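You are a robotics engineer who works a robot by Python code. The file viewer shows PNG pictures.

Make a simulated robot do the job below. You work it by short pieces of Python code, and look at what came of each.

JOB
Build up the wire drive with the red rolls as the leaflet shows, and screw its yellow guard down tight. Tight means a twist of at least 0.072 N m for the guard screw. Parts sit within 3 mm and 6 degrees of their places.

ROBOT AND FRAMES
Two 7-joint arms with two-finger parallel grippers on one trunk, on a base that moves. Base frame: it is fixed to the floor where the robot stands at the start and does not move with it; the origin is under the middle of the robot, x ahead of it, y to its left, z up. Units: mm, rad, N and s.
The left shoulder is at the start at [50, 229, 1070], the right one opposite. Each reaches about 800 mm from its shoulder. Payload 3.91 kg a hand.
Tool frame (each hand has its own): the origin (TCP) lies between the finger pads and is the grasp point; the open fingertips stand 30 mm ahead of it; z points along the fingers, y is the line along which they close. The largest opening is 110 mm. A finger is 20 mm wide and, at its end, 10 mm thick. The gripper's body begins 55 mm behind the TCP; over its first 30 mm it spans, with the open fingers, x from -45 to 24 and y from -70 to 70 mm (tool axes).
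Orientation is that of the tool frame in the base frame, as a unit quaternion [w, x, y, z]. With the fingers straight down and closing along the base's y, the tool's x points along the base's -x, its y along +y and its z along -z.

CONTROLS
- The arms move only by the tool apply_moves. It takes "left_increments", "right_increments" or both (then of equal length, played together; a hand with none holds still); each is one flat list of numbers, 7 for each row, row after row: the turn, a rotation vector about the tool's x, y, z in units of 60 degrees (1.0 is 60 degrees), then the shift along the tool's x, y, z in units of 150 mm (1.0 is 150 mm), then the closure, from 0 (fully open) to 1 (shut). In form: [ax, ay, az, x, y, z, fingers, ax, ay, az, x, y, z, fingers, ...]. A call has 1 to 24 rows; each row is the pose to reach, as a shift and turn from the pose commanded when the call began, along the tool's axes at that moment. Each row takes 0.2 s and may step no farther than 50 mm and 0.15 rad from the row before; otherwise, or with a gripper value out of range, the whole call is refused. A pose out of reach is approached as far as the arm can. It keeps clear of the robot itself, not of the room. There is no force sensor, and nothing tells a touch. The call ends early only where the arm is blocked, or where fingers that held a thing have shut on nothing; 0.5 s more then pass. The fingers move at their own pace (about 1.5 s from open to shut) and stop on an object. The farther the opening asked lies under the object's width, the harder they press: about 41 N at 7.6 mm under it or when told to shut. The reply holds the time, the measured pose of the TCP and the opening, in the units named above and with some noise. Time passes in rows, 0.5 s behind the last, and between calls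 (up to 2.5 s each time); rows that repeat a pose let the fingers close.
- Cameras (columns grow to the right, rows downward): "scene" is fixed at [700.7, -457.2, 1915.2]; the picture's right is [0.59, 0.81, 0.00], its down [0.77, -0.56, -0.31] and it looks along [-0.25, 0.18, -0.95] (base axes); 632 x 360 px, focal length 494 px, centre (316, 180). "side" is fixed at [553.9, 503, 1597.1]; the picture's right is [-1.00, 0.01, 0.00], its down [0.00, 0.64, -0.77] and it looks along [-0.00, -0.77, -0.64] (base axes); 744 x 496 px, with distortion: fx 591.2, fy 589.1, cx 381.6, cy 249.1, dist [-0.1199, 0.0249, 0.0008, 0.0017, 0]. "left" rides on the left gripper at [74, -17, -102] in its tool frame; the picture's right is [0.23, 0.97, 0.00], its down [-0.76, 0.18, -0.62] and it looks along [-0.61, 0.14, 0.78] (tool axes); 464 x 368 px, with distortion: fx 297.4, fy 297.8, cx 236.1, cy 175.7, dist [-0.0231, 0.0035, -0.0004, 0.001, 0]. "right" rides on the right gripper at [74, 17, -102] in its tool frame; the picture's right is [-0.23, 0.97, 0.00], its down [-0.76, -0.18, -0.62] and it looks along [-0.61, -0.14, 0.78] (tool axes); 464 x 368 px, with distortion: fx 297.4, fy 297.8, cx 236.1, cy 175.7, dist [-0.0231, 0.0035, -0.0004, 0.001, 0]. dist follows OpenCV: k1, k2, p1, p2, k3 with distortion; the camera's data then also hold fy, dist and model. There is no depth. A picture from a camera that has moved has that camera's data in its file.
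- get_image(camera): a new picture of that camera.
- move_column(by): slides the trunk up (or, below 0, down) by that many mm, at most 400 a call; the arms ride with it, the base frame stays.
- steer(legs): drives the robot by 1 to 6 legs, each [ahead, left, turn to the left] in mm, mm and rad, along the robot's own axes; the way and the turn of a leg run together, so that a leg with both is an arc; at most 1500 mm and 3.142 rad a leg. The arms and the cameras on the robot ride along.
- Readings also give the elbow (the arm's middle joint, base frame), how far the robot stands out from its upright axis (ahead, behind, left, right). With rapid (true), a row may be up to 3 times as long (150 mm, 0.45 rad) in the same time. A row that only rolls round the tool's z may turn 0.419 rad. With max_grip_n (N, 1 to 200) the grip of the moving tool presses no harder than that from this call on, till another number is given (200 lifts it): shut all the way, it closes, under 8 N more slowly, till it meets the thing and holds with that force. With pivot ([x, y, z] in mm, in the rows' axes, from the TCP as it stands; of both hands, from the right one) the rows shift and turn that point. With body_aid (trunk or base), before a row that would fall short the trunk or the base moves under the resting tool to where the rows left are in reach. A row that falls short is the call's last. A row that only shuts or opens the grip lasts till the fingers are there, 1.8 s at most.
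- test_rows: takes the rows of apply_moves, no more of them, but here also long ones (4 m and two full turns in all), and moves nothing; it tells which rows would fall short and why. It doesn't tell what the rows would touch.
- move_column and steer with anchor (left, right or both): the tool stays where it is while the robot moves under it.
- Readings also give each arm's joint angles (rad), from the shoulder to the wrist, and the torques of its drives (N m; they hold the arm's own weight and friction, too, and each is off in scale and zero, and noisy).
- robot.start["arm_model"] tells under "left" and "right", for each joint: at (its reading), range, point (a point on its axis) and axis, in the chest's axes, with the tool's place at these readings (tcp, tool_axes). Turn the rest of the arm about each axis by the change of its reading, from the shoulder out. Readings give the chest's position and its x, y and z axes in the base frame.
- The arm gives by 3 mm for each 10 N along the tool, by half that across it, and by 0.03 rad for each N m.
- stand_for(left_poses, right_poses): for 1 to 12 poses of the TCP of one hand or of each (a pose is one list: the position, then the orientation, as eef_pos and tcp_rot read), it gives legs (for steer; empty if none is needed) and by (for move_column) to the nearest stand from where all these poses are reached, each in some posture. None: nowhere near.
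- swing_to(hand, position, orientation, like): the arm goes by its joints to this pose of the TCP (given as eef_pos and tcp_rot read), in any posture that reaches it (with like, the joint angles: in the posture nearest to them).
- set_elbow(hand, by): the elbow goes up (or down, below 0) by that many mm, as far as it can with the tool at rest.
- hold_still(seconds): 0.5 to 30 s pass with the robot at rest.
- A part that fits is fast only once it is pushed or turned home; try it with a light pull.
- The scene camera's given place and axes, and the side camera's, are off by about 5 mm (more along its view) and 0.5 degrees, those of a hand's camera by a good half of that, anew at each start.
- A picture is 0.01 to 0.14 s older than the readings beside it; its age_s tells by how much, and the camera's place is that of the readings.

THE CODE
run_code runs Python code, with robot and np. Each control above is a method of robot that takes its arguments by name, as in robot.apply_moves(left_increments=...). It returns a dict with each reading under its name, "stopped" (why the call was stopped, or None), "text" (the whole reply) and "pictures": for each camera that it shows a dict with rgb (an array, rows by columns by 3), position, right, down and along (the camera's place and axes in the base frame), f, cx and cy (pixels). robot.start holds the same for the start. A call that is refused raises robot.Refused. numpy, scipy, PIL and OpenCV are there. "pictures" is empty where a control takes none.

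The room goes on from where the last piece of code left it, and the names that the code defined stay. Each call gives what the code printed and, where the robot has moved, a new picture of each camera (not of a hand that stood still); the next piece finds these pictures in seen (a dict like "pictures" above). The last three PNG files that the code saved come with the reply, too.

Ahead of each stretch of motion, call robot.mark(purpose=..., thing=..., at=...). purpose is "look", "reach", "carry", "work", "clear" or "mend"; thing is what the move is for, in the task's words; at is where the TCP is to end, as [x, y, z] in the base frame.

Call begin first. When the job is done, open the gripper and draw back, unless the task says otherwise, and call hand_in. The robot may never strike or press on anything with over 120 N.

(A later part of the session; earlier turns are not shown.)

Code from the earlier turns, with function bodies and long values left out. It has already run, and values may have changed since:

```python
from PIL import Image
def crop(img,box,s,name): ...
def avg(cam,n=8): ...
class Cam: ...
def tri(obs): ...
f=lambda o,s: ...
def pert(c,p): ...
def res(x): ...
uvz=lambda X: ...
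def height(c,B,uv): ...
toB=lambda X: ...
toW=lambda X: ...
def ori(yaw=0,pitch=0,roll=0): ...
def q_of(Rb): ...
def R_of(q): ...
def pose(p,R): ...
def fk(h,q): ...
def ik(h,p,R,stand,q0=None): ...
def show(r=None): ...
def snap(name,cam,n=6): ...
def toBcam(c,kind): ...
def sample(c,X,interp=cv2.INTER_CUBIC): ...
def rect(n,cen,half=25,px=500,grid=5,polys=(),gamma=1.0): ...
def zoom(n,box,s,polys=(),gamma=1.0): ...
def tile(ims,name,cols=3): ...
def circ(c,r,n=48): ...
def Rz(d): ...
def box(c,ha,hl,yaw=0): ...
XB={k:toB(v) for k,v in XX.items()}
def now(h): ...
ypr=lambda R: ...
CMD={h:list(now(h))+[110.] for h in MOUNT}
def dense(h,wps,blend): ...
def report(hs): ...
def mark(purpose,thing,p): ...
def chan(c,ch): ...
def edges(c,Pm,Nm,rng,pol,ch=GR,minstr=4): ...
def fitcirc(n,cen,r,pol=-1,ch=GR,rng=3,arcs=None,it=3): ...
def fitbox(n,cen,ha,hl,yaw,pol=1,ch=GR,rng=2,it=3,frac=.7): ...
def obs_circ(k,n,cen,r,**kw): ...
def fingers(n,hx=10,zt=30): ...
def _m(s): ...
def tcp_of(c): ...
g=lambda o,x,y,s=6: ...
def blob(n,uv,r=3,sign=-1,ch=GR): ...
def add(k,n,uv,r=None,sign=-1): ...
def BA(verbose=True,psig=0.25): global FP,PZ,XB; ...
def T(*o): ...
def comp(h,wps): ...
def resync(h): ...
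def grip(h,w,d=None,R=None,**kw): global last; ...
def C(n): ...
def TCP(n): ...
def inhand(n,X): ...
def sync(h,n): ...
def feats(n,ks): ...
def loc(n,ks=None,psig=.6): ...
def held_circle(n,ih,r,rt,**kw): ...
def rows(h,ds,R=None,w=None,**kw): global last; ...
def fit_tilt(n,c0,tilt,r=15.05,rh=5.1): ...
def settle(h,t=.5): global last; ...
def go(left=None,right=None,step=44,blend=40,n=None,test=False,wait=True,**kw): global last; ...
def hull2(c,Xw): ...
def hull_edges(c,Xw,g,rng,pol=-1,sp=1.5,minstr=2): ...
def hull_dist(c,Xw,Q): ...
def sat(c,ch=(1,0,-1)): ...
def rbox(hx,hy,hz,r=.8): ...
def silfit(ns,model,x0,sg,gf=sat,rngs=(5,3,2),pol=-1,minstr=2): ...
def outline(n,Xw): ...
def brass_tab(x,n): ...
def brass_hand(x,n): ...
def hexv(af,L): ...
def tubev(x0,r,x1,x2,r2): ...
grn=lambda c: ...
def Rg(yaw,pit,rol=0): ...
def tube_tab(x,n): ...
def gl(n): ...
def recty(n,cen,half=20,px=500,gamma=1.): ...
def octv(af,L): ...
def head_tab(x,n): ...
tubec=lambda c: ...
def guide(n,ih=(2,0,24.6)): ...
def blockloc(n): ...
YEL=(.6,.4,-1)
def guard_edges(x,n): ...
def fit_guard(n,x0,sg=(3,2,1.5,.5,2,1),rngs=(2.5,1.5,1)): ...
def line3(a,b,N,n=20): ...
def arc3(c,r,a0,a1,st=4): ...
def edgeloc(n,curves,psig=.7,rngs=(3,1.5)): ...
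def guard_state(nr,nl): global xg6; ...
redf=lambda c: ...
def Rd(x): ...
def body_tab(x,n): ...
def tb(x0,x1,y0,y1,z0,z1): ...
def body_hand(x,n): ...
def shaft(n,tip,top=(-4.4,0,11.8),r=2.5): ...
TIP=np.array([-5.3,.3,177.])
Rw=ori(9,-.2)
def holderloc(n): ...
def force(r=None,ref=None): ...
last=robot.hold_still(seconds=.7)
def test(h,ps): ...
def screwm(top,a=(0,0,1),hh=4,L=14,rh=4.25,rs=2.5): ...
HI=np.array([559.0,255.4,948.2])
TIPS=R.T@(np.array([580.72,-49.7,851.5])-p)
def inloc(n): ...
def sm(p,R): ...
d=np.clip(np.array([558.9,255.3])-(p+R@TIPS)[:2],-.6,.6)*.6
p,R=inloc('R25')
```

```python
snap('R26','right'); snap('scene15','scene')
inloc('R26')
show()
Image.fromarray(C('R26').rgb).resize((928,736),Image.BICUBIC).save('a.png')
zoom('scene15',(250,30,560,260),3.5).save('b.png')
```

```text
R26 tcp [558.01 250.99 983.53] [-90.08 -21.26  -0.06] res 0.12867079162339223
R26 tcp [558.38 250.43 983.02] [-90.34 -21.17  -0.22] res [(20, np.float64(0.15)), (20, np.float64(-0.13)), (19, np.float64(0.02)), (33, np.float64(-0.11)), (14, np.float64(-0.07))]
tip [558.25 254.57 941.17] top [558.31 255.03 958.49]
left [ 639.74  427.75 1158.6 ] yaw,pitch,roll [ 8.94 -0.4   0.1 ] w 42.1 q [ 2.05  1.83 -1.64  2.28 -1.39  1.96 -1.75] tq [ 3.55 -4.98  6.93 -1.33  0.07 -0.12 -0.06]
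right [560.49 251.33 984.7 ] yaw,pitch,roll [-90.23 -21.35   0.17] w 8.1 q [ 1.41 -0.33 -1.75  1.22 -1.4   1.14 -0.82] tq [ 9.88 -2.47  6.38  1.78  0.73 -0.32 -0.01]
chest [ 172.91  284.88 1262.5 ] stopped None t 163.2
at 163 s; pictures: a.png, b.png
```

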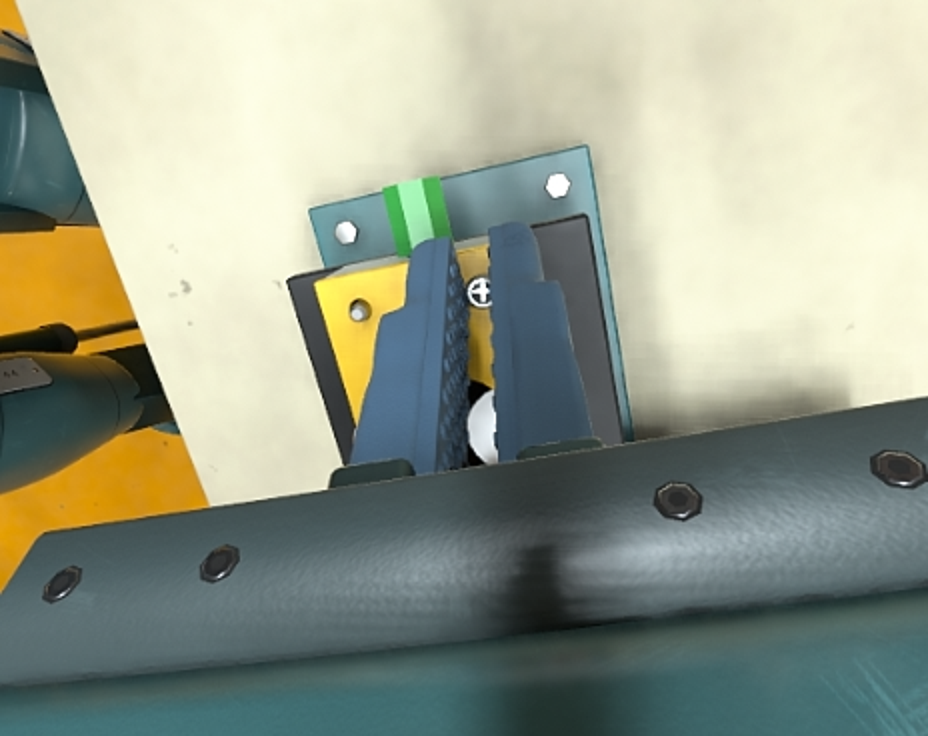

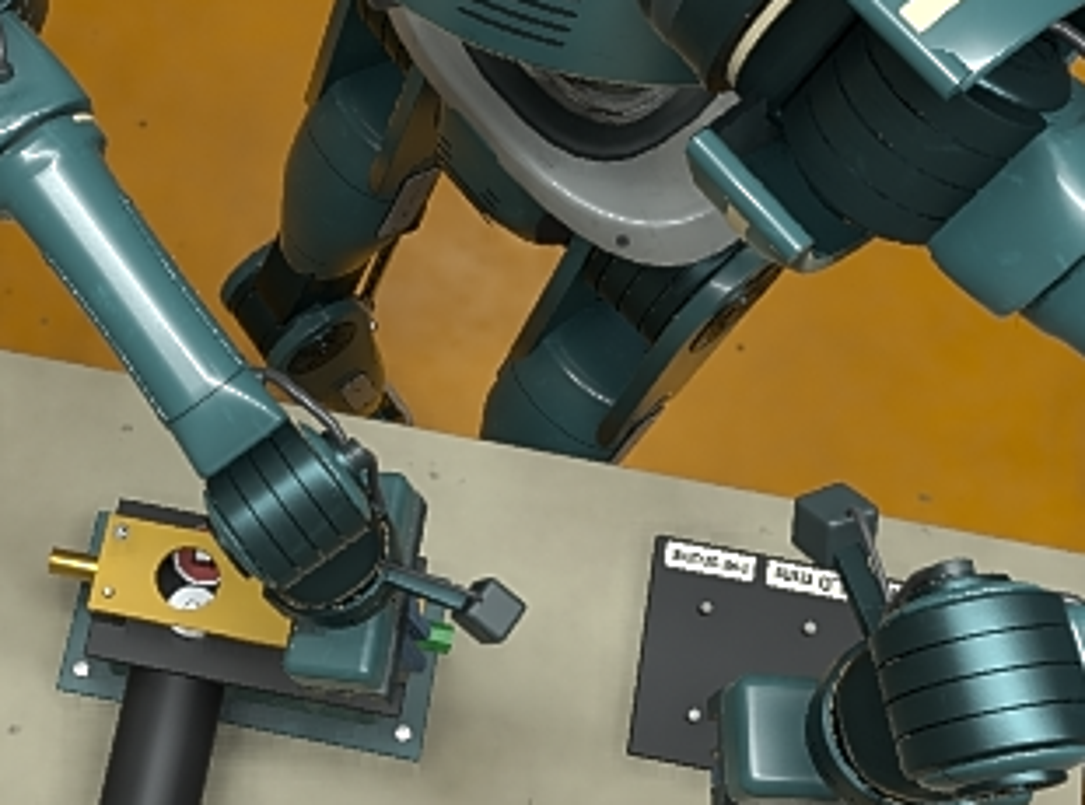

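```python
mark('carry','guard screw',CMD['right'][0]+[.5,.4,-1.6])
grip('right',19,d=np.array([.5,.4,-1.6]))
snap('R27','right')
Image.fromarray(C('R27').rgb).crop((150,80,330,230)).resize((900,750),Image.BICUBIC).save('a.png')
show()
```

```text
right cmd [558.33 251.85 982.17] read [559.73 252.72 982.5 ] cam [559.84 251.72 981.44] ypr [-90.14 -21.17   0.1 ] w 19.0 t 164.0
   q [ 1.41 -0.33 -1.75  1.21 -1.4   1.14 -0.83] tq [10.99 -1.12  6.48  0.49  0.27 -0.33 -0.08]
left [ 639.6   427.89 1158.7 ] yaw,pitch,roll [ 8.94 -0.4   0.1 ] w 42.1 q [ 2.05  1.83 -1.64  2.28 -1.39  1.96 -1.75] tq [ 3.54 -5.14  6.73 -1.18  0.07 -0.12 -0.04]
right [559.73 252.72 982.5 ] yaw,pitch,roll [-90.15 -21.28   0.03] w 19.0 q [ 1.41 -0.33 -1.75  1.21 -1.4   1.14 -0.83] tq [10.99 -1.12  6.48  0.49  0.27 -0.33 -0.08]
chest [ 172.69  284.94 1262.5 ] stopped None t 164.0
at 164 s; pictures: scene, right, side, a.png
```

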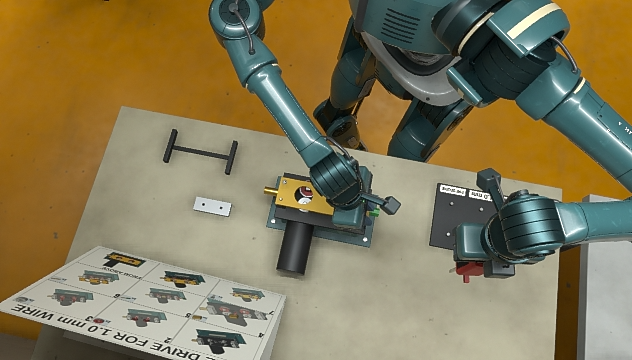

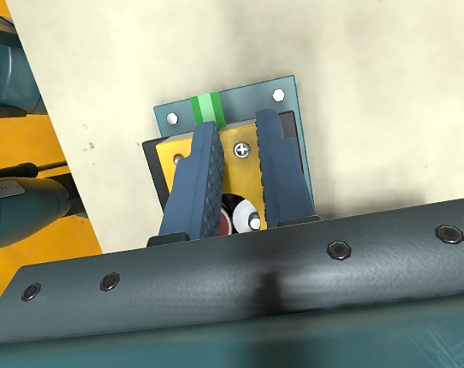

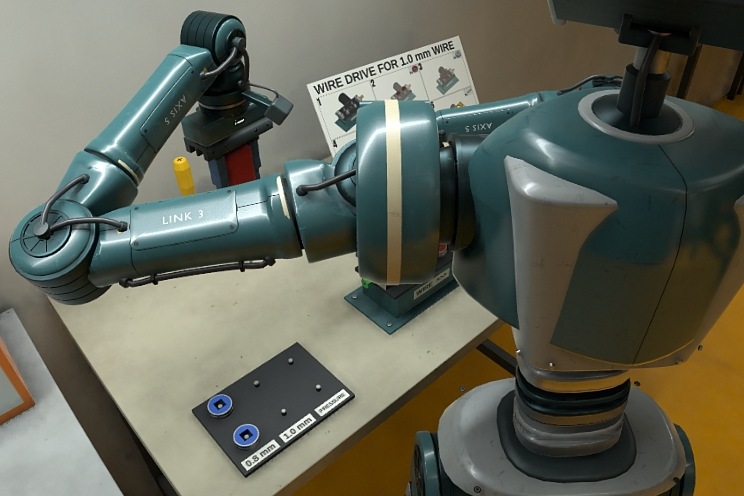

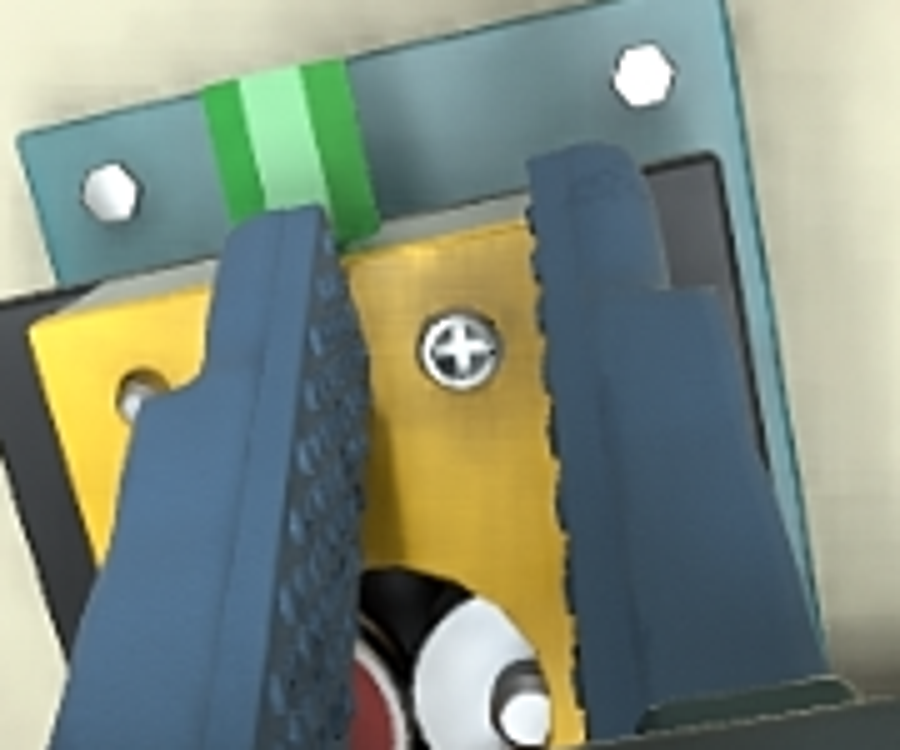

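```python
print(TIP, ypr(Rw), CMD['left'][0], ypr(CMD['left'][1]))
pL=np.array([559.0,255.4,964.])-Rw@TIP
print(pL)
pr=CMD['right'][0]
wr=[(pr+[0,-6,42],None,None),(np.array([460,-90,1040.]),None,None)]
wl=[(pL+[6,12,17],Rw,None),(pL,Rw,None)]
go(left=wl,right=wr,blend=20,test=True)
print({k:v for k,v in XB.items()})
```

```text
[ -5.3   0.3 177. ] [ 9.  -0.2  0. ] [ 637.97  428.36 1158.67] [ 8.78 -0.21  0.14]
[ 554.42  254.37 1141.02]
11 every row is in reach
{'inhole': array([558.93, 255.27, 943.64]), 'outhole': array([522.88,  85.54, 943.98]), 'sq1': array([522.01, 206.39, 941.89]), 'sq2': array([521.97, 134.42, 941.99]), 'pin1': array([556.55, 206.38, 941.28]), 'pin2': array([556.25, 134.42, 941.91]), 'scr1': array([580.7 , -49.48, 867.46]), 'scr2': array([580.72, -89.77, 867.17]), 'gh1': array([478.99, -44.25, 871.47]), 'gh2': array([443.1 , -44.25, 871.1 ]), 'baseFL': array([481.62, 284.52, 853.96]), 'baseBL': array([600.14, 285.05, 853.48]), 'baseFR': array([481.98,  55.93, 853.27]), 'pA': array([471.92, 445.41, 870.21]), 'pB': array([541.24, 445.04, 870.13]), 'rA': array([475.64, 512.52, 870.29]), 'rB': array([542.21, 513.14, 870.41]), 'bA': array([471.41, 575.06, 870.31]), 'bB': array([541.14, 575.17, 870.23]), 'brass': array([696.78, 426.74, 868.3 ]), 'tip': array([691.39, 305.28, 857.56]), 'green': array([664.66, 360.13, 859.33]), 'gh3': array([ 479.21, -214.32,  871.28]), 'gh4': array([ 443.35, -214.26,  871.38]), 'boltFR': array([496.63,  68.5 , 857.44]), 'boltFL': array([495.96, 272.56, 858.46]), 'k1': array([420.5 ,  60.82, 850.31]), 'k2': array([611.54, 356.06, 850.3 ]), 'k3': array([611.57, 494.38, 850.3 ]), 'k4': array([588.04, 555.47, 850.3 ]), 'k5': array([ 587.27, -204.15,  850.3 ]), 'trBR': array([570.33, 410.71, 858.04]), 'trBL': array([570.39, 609.49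, 857.37]), 'trFR': array([427.24, 410.41, 855.79]), 'plFR': array([492.12,  76.2 , 919.13]), 'plFL': array([491.89, 263.88, 920.26]), 'k6': array([630.25,  35.28, 850.3 ]), 'oFL': array([510.75,  96.05, 945.77]), 'oFR': array([512.42,  76.19, 943.14]), 'roll2': array([521.65, 134.73, 936.04]), 'roll1': array([521.98, 206.64, 935.93]), 'dow2': array([559.88,  85.16, 951.49]), 'dow1': array([523.01, 255.42, 952.93]), 'prs2': array([556.53, 134.58, 935.86]), 'iFL': array([512.23, 265.  , 943.75]), 'iBL': array([569.55, 265.02, 943.75]), 'hFL': array([566.31, -29.85, 861.33]), 'hFR': array([ 566.63, -109.05,  861.55]), 'hBR': array([ 595.  , -108.9 ,  861.56]), 'hBL': array([595.44, -29.85, 860.57]), 'wA': array([910.21, 250.4 , 849.32]), 'wB': array([909.16, 249.93, 920.21]), 'wC': array([877.64, 436.73, 850.37]), 'wD': array([877.43, 436.36, 919.93]), 'wR': array([935.06, 307.29, 920.3 ]), 'wY': array([920.26, 390.67, 921.04]), 'yT': array([ 920.18,  393.38, 1046.42]), 'lamp': array([917.16, 303.62, 958.76]), 'k7': array([746.13, 468.76, 850.31]), 'k8': array([837.95, 495.47, 850.31]), 'k9': array([927.27, 607.61, 850.31]), 'kA': array([946.49, 235.08, 850.3 ]), 'kB': array([984.67, 191.2 , 850.31]), 'wE': array([976.57, 262.04, 924.17]), 'hq0': array([595.35, -29.7 , 861.3 ]), 'hq1': array([ 595.3 , -109.25,  861.3 ]), 'hq2': array([ 566.3 , -109.25,  861.3 ]), 'hq3': array([566.1, -29.7, 861.3]), 'h2': array([580.72, -89.45, 861.3 ])}
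at 164 s; pictures: scene, side
```

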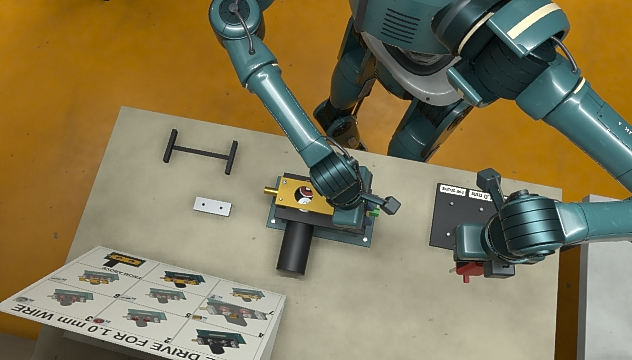

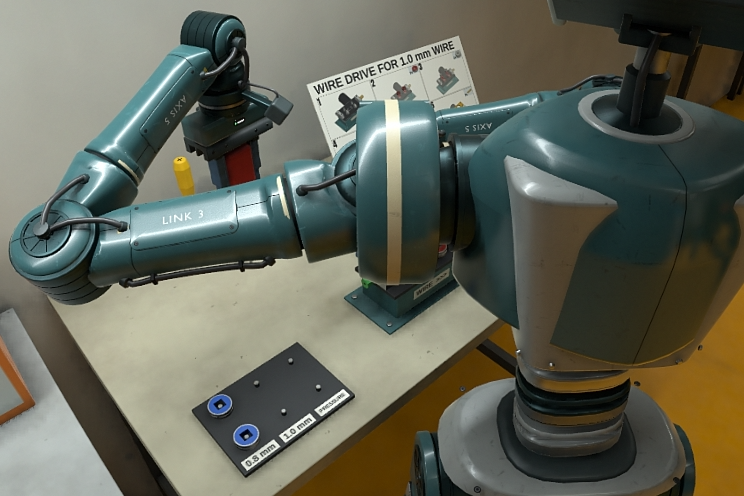

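```python
mark('clear','guard screw',wr[-1][0])
go(right=wr,blend=20,wait=False)
if not last['stopped']:
    mark('carry','screwdriver to the guard screw',pL)
    go(left=wl,blend=15)
    snap('L61','left')
    Image.fromarray(C('L61').rgb).crop((150,0,400,150)).resize((1250,750),Image.BICUBIC).save('a.png')
show()
```

```text
right cmd [ 460.  -90. 1040.] read [ 460.64  -90.36 1042.6 ] cam [ 462.01  -90.6  1041.22] ypr [-90.03 -21.31   0.22] w 19.0 t 166.7
   q [ 1.53  0.53 -1.65  1.5  -1.23  1.39 -1.39] tq [13.68 -0.26  6.66  0.11  0.24 -0.15  0.03]
left cmd [ 554.42  254.37 1141.02] read [ 555.4   251.14 1141.1 ] cam [ 554.86  252.24 1142.82] ypr [ 8.71 -0.17  0.11] w 42.1 t 169.1
   q [ 1.96  1.16 -1.71  2.37 -1.3   1.61 -1.05] tq [ 9.2  -2.04  6.74 -2.32  0.07 -0.12 -0.04]
left [ 555.4   251.14 1141.1 ] yaw,pitch,roll [ 8.83 -0.4   0.1 ] w 42.1 q [ 1.96  1.16 -1.71  2.37 -1.3   1.61 -1.05] tq [ 9.2  -2.04  6.74 -2.32  0.07 -0.12 -0.04]
right [ 460.99  -90.28 1042.3 ] yaw,pitch,roll [-90.14 -21.38   0.08] w 19.0 q [ 1.53  0.53 -1.65  1.5  -1.23  1.39 -1.39] tq [13.27  0.43  6.92 -0.18  0.35 -0.15 -0.05]
chest [ 172.31  283.94 1263.  ] stopped None t 169.1
at 169 s; pictures: scene, right, left, side, a.png
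```

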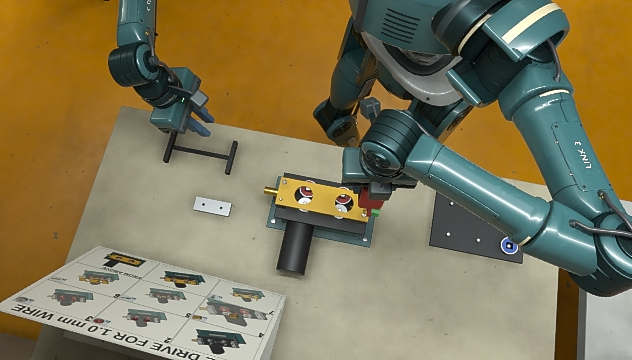

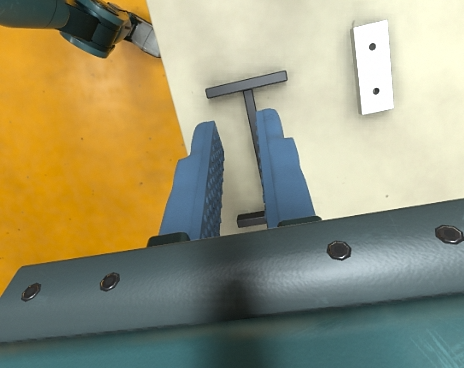

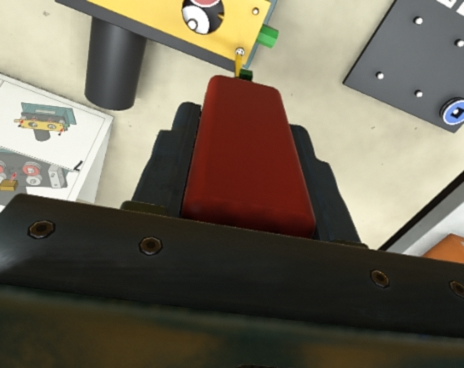

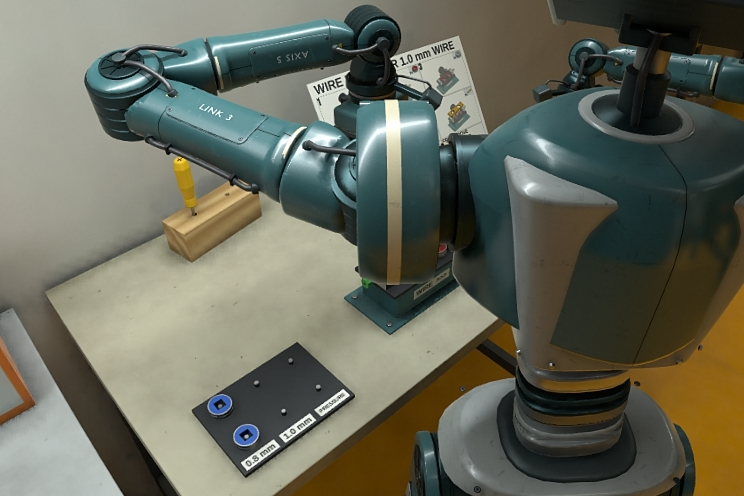

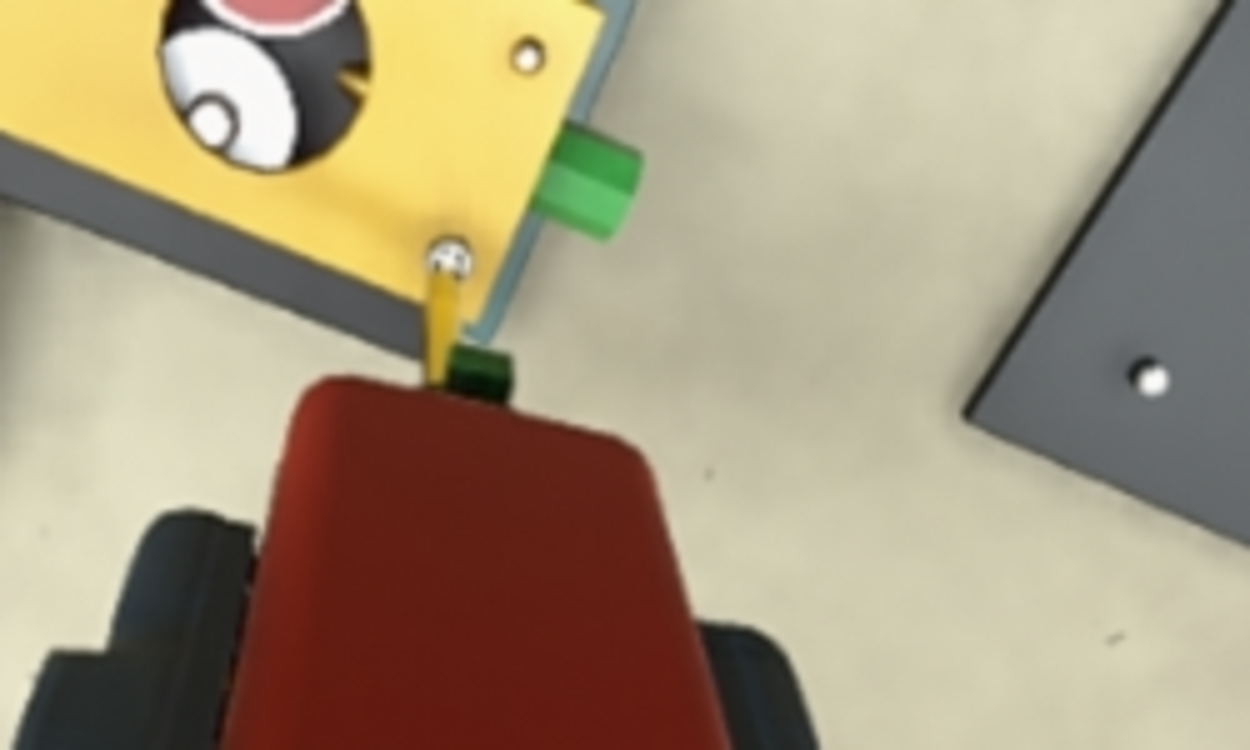

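```python
am=robot.start['arm_model']['left']
print(am if not isinstance(am,dict) else {k:(v if k!='joints' else [j['range'] for j in v]) for k,v in am.items()})
n='L61'; c=C(n)
gl_in=[(line3([569.7,180,948.2],[569.7,248,948.2],[1,0,0]),-1,YEL),(line3([514,265.2,948.2],[533,265.2,948.2],[0,1,0],10),-1,YEL),(line3([551,265.2,948.2],[567,265.2,948.2],[0,1,0],10),-1,YEL)]
def lin(n):
    add('dow1',n,blob(n,C(n).proj(XB['dow1']),3.5,1,ch=(0,0,1)))
    loc(n); edgeloc(n,gl_in)
    p,R=TCP(n); print('tip',p+R@TIP); return p,R
p,R=lin(n)
top=np.array([559,255.4,956.])
print(C(n).proj(top), C(n).proj(p+R@TIP))
print(fitcirc(n,top-[0,0,2],4.4,pol=1,ch=YEL,rng=2,arcs=[(40,300)]))
tile([zoom(n,(222,35,258,71),18),zoom(n,(222,35,258,71),18,[circ(top,4.1),circ(top-[0,0,4],4.5),top,p+R@TIP])],'a.png')
```

```text
{'at': [1.8319, 0.73112, -1.31388, 1.49627, -1.3919, 2.00992, -2.30942], 'range': [[-1.15192, 2.96706], [-0.40143, 2.56563], [-2.56563, 2.56563], [0.03491, 2.51327], [-2.86234, 2.86234], [-2.00713, 2.00713], [-3.00197, 3.00197]], 'point': [[50.0, 164.6, 0.0], [50.0, 229.0, 0.0], [116.9, 291.1, 17.9], [284.1, 421.6, 67.8], [356.2, 371.8, 111.8], [480.8, 235.5, 198.6], [480.8, 235.5, 143.6]], 'axis': [[0.0, -1.0, 0.0], [-0.2581, 0.0, 0.9661], [-0.7192, -0.6677, -0.1921], [0.4135, -0.1891, -0.8907], [-0.6104, 0.6682, -0.4253], [0.7384, 0.6744, -0.0002], [0.0001, 0.0002, 1.0]], 'slides': [False, False, False, False, False, False, False], 'tcp': [480.7, 235.5, 8.6], 'tool_axes': [[-1.0, -0.0015, 0.0001], [-0.0015, 1.0, -0.0002], [-0.0001, -0.0002, -1.0]]}
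L61 tcp [ 554.5   252.4  1142.75] [ 8.72 -0.21  0.14] res 0.045399482496037535
L61 tcp [ 554.    251.98 1142.38] [ 8.8  -0.23  0.09] res [(20, np.float64(0.01)), (10, np.float64(0.12)), (10, np.float64(-0.1))]
tip [558.46 253.25 965.36]
[240.31  53.29] [238.45  54.82]
(array([559.21, 255.07, 954.  ]), np.float64(4.43), 0.08)
at 169 s; pictures: a.png
```

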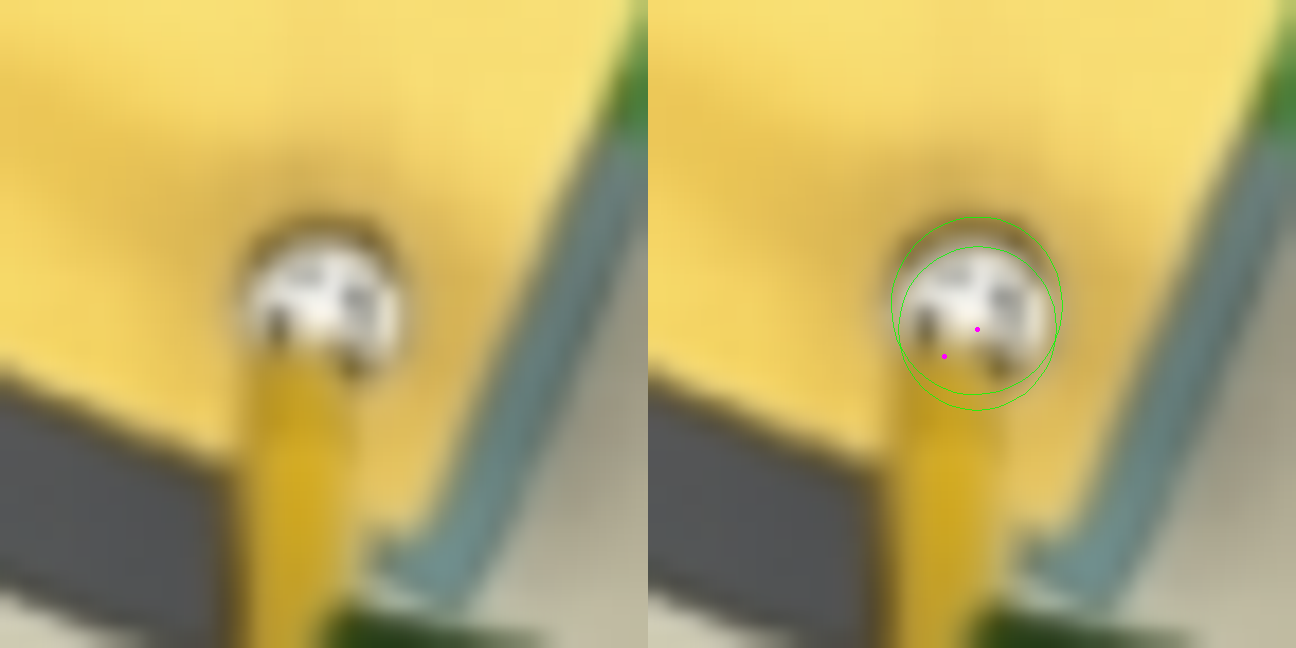

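```python
sync('left','L61')
d=np.array([.6,2.0,-7.4])
mark('carry','screwdriver to the guard screw',CMD['left'][0]+d)
rows('left',[d*[.9,.9,.6],d]); settle('left')
REF=last
n='L62'; snap(n,'left'); p,R=lin(n)
print(C(n).proj(top), C(n).proj(p+R@TIP))
print(fitcirc(n,top-[0,0,2],4.4,pol=1,ch=YEL,rng=2,arcs=[(60,300)]))
tile([zoom(n,(222,35,258,71),18),zoom(n,(222,35,258,71),18,[circ(top,4.1),circ(top-[0,0,4],4.5),top,p+R@TIP])],'a.png')
```

```text
left cmd [ 554.6   253.98 1134.98] read [ 556.32  254.93 1134.  ] cam [ 554.83  253.58 1133.95] ypr [ 8.76 -0.27  0.01] w 42.1 t 169.9
   q [ 1.95  1.18 -1.72  2.38 -1.33  1.6  -1.05] tq [ 8.4  -1.95  6.7  -1.74 -0.03 -0.19 -0.01]
left cmd [ 554.6   253.98 1134.98] read [ 556.32  255.07 1133.9 ] cam [ 554.83  253.75 1133.96] ypr [ 8.77 -0.27  0.02] w 42.1 t 170.4
   q [ 1.95  1.18 -1.72  2.38 -1.33  1.6  -1.05] tq [ 9.13 -2.05  6.95 -2.11  0.06 -0.13 -0.06]
L62 tcp [ 555.52  254.6  1134.31] [ 8.78 -0.15  0.12] res 0.1267259963704852
L62 tcp [ 555.23  254.4  1134.24] [ 8.86 -0.21  0.06] res [(20, np.float64(-0.03)), (10, np.float64(0.11)), (10, np.float64(-0.13))]
tip [559.74 255.61 957.23]
[238.54  53.54] [238.45  54.82]
(array([558.91, 255.17, 954.  ]), np.float64(4.14), 0.13)
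at 170 s; pictures: scene, left, side, a.png
```

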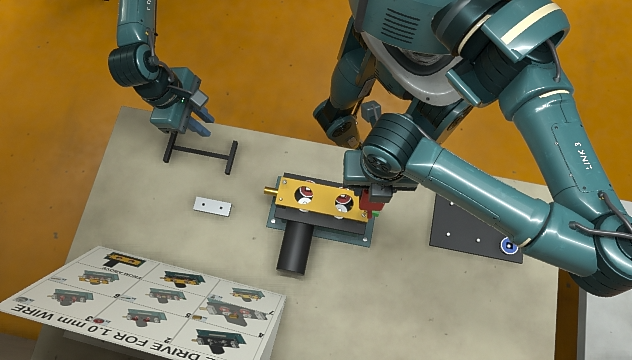

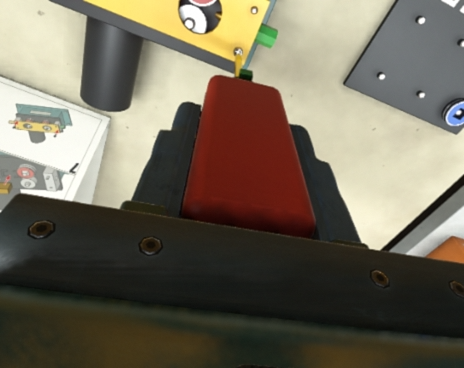

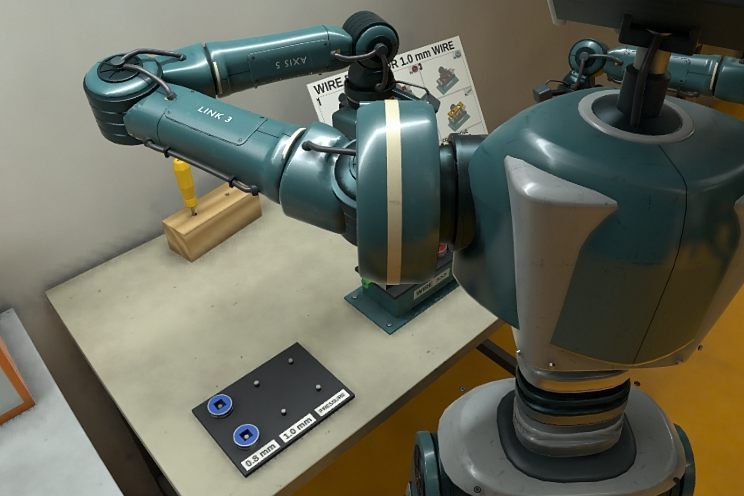

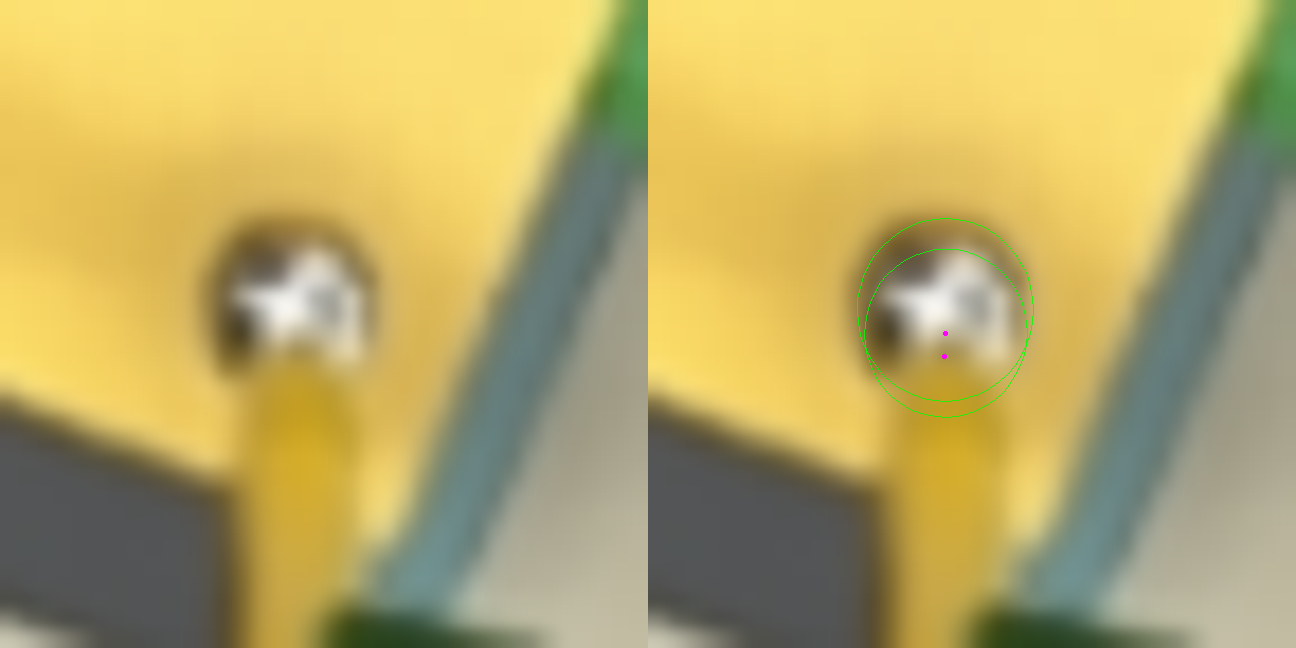

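```python
sync('left','L62')
d=np.array([-.8,-.3,-7.8])
mark('work','guard screw',CMD['left'][0]+d+[0,0,-4])
def st(tag=''):
    p=toB(last['left_eef_pos']); R=R_of(last['left_tcp_rot'])
    print(tag,'t',last['clock'],'tip',p+R@TIP,'cmdtipz',(CMD['left'][0]+CMD['left'][1]@TIP)[2].round(1),'F',force(ref=REF),'tq7',last['left_joint torques'][6],'yaw',ypr(R)[0].round(2))
st('ref')
rows('left',[d*[1,1,.2],d*[1,1,.5],d*[1,1,.8],d]); st()
ims=[]
for i in range(4):
    r=robot.get_image(camera='left'); ims.append(Image.fromarray(r['pictures']['left']['rgb']).crop((222,38,262,86)).resize((320,384),Image.BICUBIC)); print(r.get('clock'))
tile(ims,'a.png',4)
```

```text
ref t 170.4 tip [560.24 256.3  956.87] cmdtipz 957.2 F [0. 0. 0.] tq7 -0.06 yaw 8.83
left cmd [ 554.43  254.1  1126.44] read [ 555.64  254.19 1131.2 ] cam [ 554.11  255.54 1130.66] ypr [ 8.85 -0.37 -0.23] w 42.1 t 171.5
   q [ 1.93  1.19 -1.73  2.39 -1.34  1.59 -1.06] tq [ 5.73 -1.97  4.46 -1.28 -0.27  0.16 -0.1 ]
 t 171.5 tip [559.58 254.64 954.16] cmdtipz 949.4 F [-1.16 -0.4  12.68] tq7 -0.1 yaw 8.83
None
None
None
None
at 172 s; pictures: scene, left, side, a.png
```

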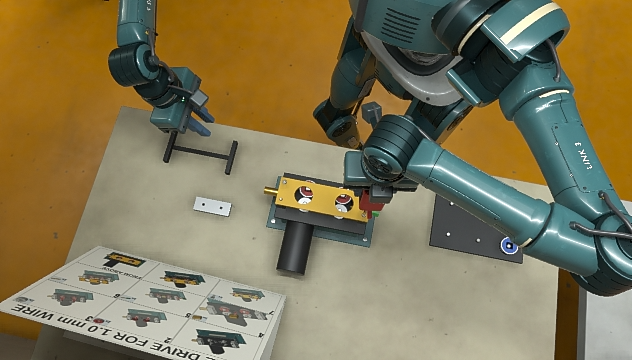

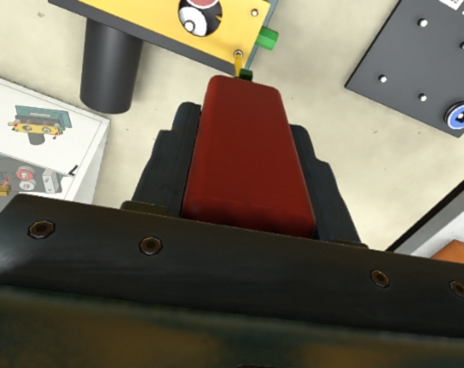

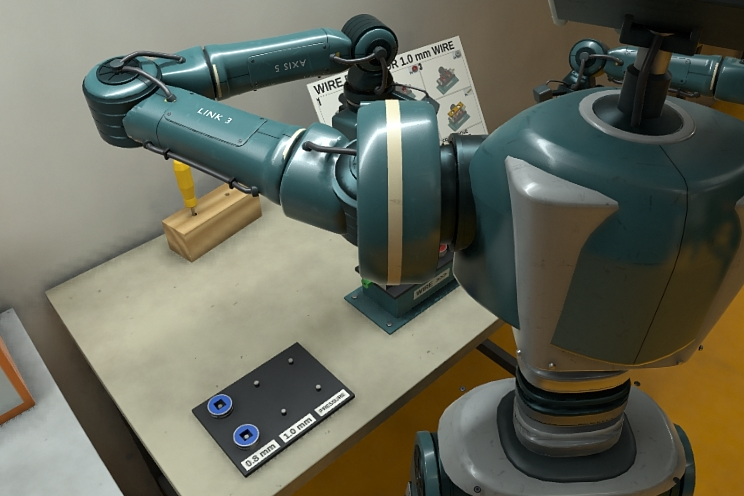

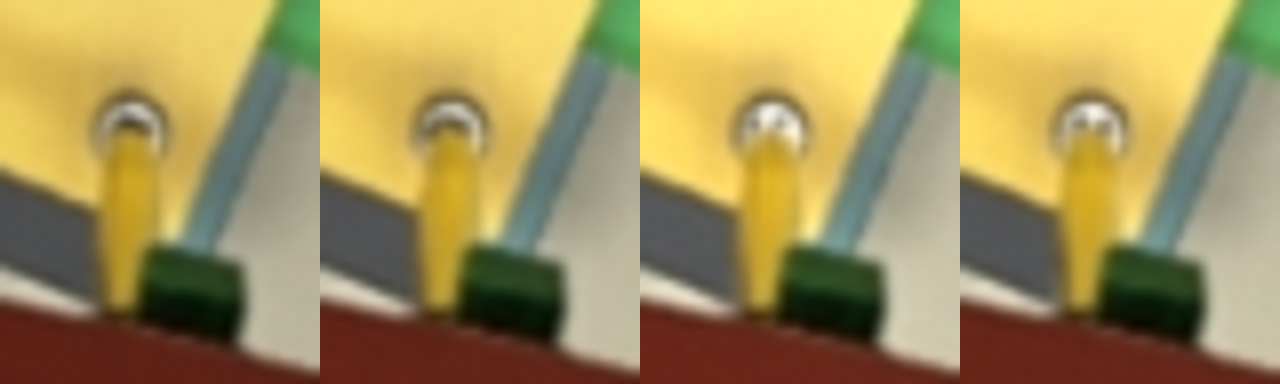

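```python
p,R=now('left'); print('tip now',p+R@TIP)
rows('left',[np.array([0,0,-z]) for z in (.8,1.6,2.2,2.8,3.2)]); st()
def film(k=4):
    ims=[]
    for i in range(k):
        r=robot.get_image(camera='left'); ims.append(Image.fromarray(r['pictures']['left']['rgb']).crop((222,38,262,86)).resize((320,384),Image.BICUBIC))
    tile(ims,'a.png',4)
film()
```

```text
tip now [559.48 255.92 953.28]
left cmd [ 554.43  254.1  1123.24] read [ 554.13  254.92 1129.7 ] cam [ 554.28  255.43 1128.02] ypr [ 8.83 -0.21 -0.03] w 42.1 t 175.4
   q [ 1.93  1.18 -1.73  2.39 -1.35  1.59 -1.05] tq [ 5.4  -2.58  3.96 -1.38 -0.08 -0.05 -0.08]
 t 175.4 tip [558.69 255.7  952.68] cmdtipz 946.2 F [-0.56 -0.06 13.97] tq7 -0.08 yaw 8.94
at 176 s; pictures: scene, side, a.png
```

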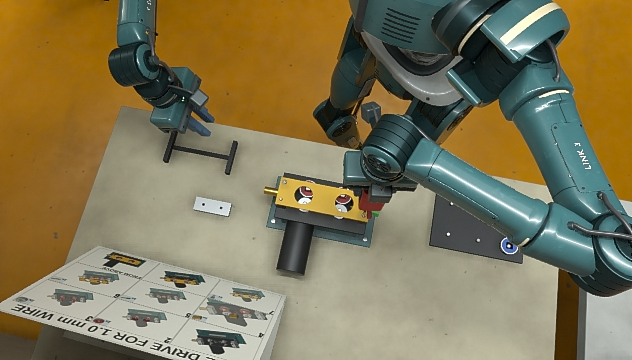

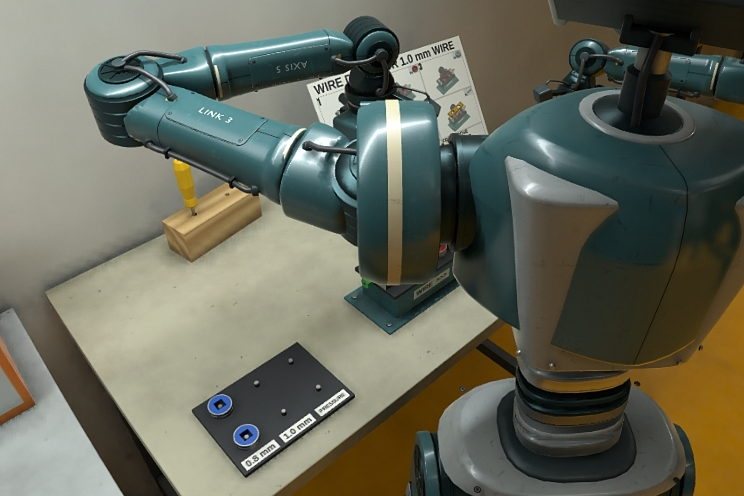

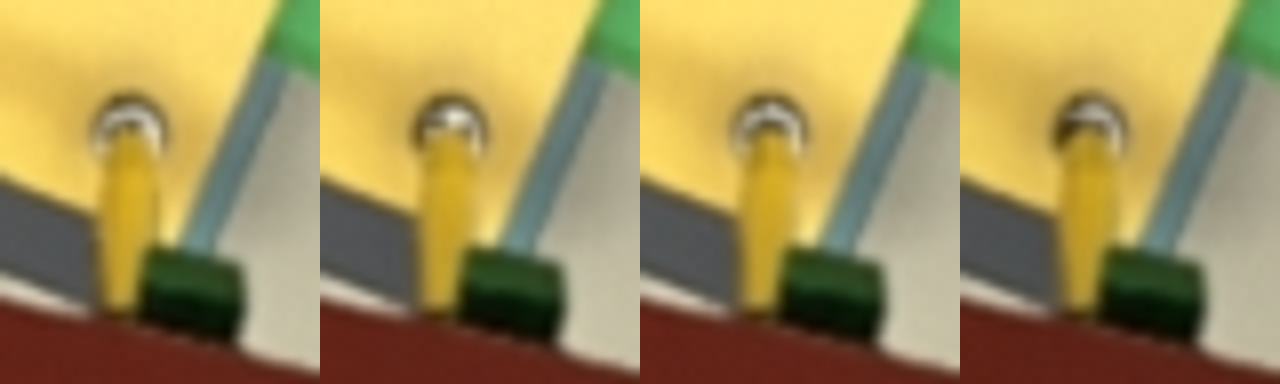

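```python
r=robot.get_image(camera='left'); im0=r['pictures']['left']['rgb']
def lamp(im): return im[70:77,242:250].reshape(-1,3).mean(0).round()
print('lamp',lamp(im0))
p,R=tcp_of(toBcam(Cam(r['pictures']['left']),'left')); print('tip now',p+R@TIP)
if lamp(im0)[1]<100:
    rows('left',[np.array([0,0,-z]) for z in (.5,1,1.4,1.7,2.0)]); st()
film()
```

```text
lamp [34. 57. 27.]
tip now [558.86 255.11 950.11]
left cmd [ 554.43  254.1  1121.24] read [ 554.82  253.31 1126.1 ] cam [ 553.78  254.54 1126.3 ] ypr [ 8.86 -0.15 -0.03] w 42.1 t 179.6
   q [ 1.92  1.18 -1.73  2.39 -1.36  1.58 -1.05] tq [ 5.54 -2.43  3.88 -1.58 -0.01 -0.09 -0.07]
 t 179.6 tip [559.53 254.58 949.09] cmdtipz 944.2 F [-0.4  -0.05 13.54] tq7 -0.07 yaw 8.94
at 180 s; pictures: scene, side, a.png
```

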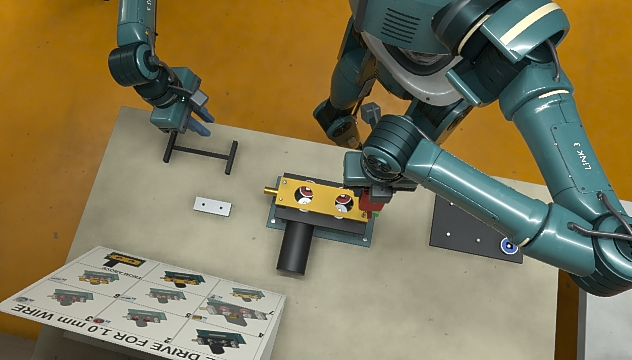

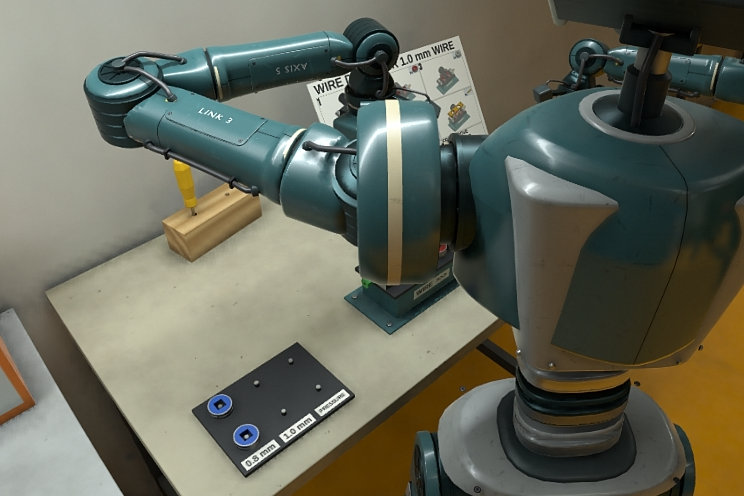

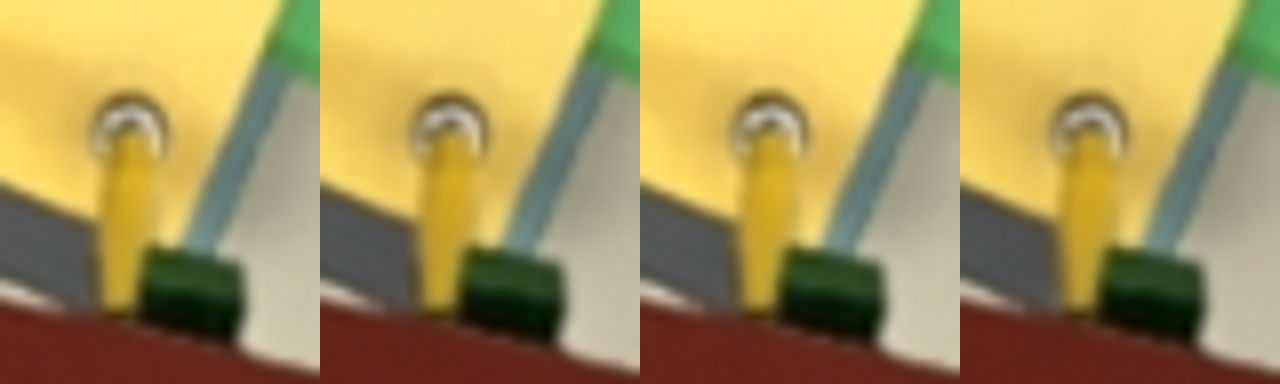

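```python
ims=[]
for i in range(8):
    r=robot.get_image(camera='left'); im0=r['pictures']['left']['rgb']; p,R=tcp_of(toBcam(Cam(r['pictures']['left']),'left')); print(lamp(im0),p+R@TIP,ypr(R))
    ims.append(Image.fromarray(im0).crop((222,38,262,86)).resize((320,384),Image.BICUBIC))
print(r['text'][:600]); print(r.keys())
tile(ims,'a.png',4)
```

```text
[36. 58. 28.] [558.44 254.84 948.97] [10.43 -0.21 -0.14]
[36. 58. 27.] [558.44 254.84 948.97] [10.43 -0.21 -0.14]
[35. 56. 26.] [558.44 254.84 948.97] [10.43 -0.21 -0.14]
[40. 64. 31.] [558.44 254.84 948.97] [10.43 -0.21 -0.14]
[40. 63. 30.] [558.44 254.84 948.97] [10.43 -0.21 -0.14]
[33. 53. 24.] [558.44 254.84 948.97] [10.43 -0.21 -0.14]
[36. 57. 27.] [558.44 254.84 948.97] [10.43 -0.21 -0.14]
[39. 62. 30.] [558.44 254.84 948.97] [10.43 -0.21 -0.14]
taken
dict_keys(['stopped', 'text', 'taken', 'pictures'])
at 181 s; pictures: a.png
```

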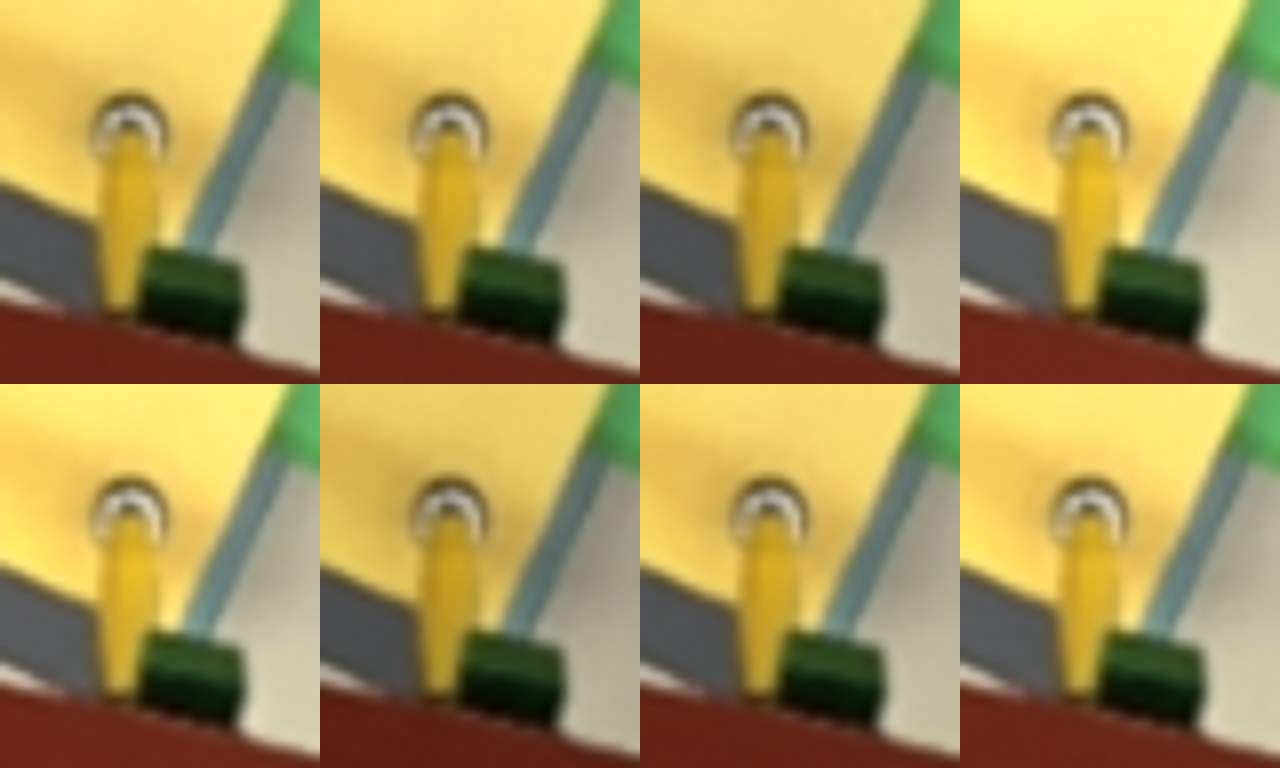

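```python
settle('left'); st()
n='L63'; snap(n,'left'); print(lamp(C(n).rgb)); p,R=lin(n)
tile([zoom(n,(222,35,262,85),14),zoom(n,(222,35,262,85),14,[circ(top-[0,0,4],4.1),circ(top-[0,0,7.8],4.5),p+R@TIP])],'a.png')
```

```text
left cmd [ 554.43  254.1  1121.24] read [ 554.94  253.88 1126.1 ] cam [ 553.92  255.27 1125.99] ypr [10.13 -0.27 -0.21] w 42.1 t 181.0
   q [ 1.92  1.19 -1.73  2.4  -1.36  1.58 -1.03] tq [ 6.23 -2.39  4.31 -0.43 -0.12  0.06 -0.63]
 t 181.0 tip [559.66 254.47 949.08] cmdtipz 944.2 F [-0.62 -0.32 12.48] tq7 -0.63 yaw 10.17
[36. 59. 28.]
L63 tcp [ 554.4   255.29 1126.13] [10.12 -0.2  -0.21] res 0.061587241534915904
L63 tcp [ 554.17  254.75 1125.99] [10.2  -0.25 -0.27] res [(20, np.float64(-0.01)), (10, np.float64(0.09)), (10, np.float64(-0.09))]
tip [558.74 255.01 948.97]
at 181 s; pictures: scene, side, a.png
```

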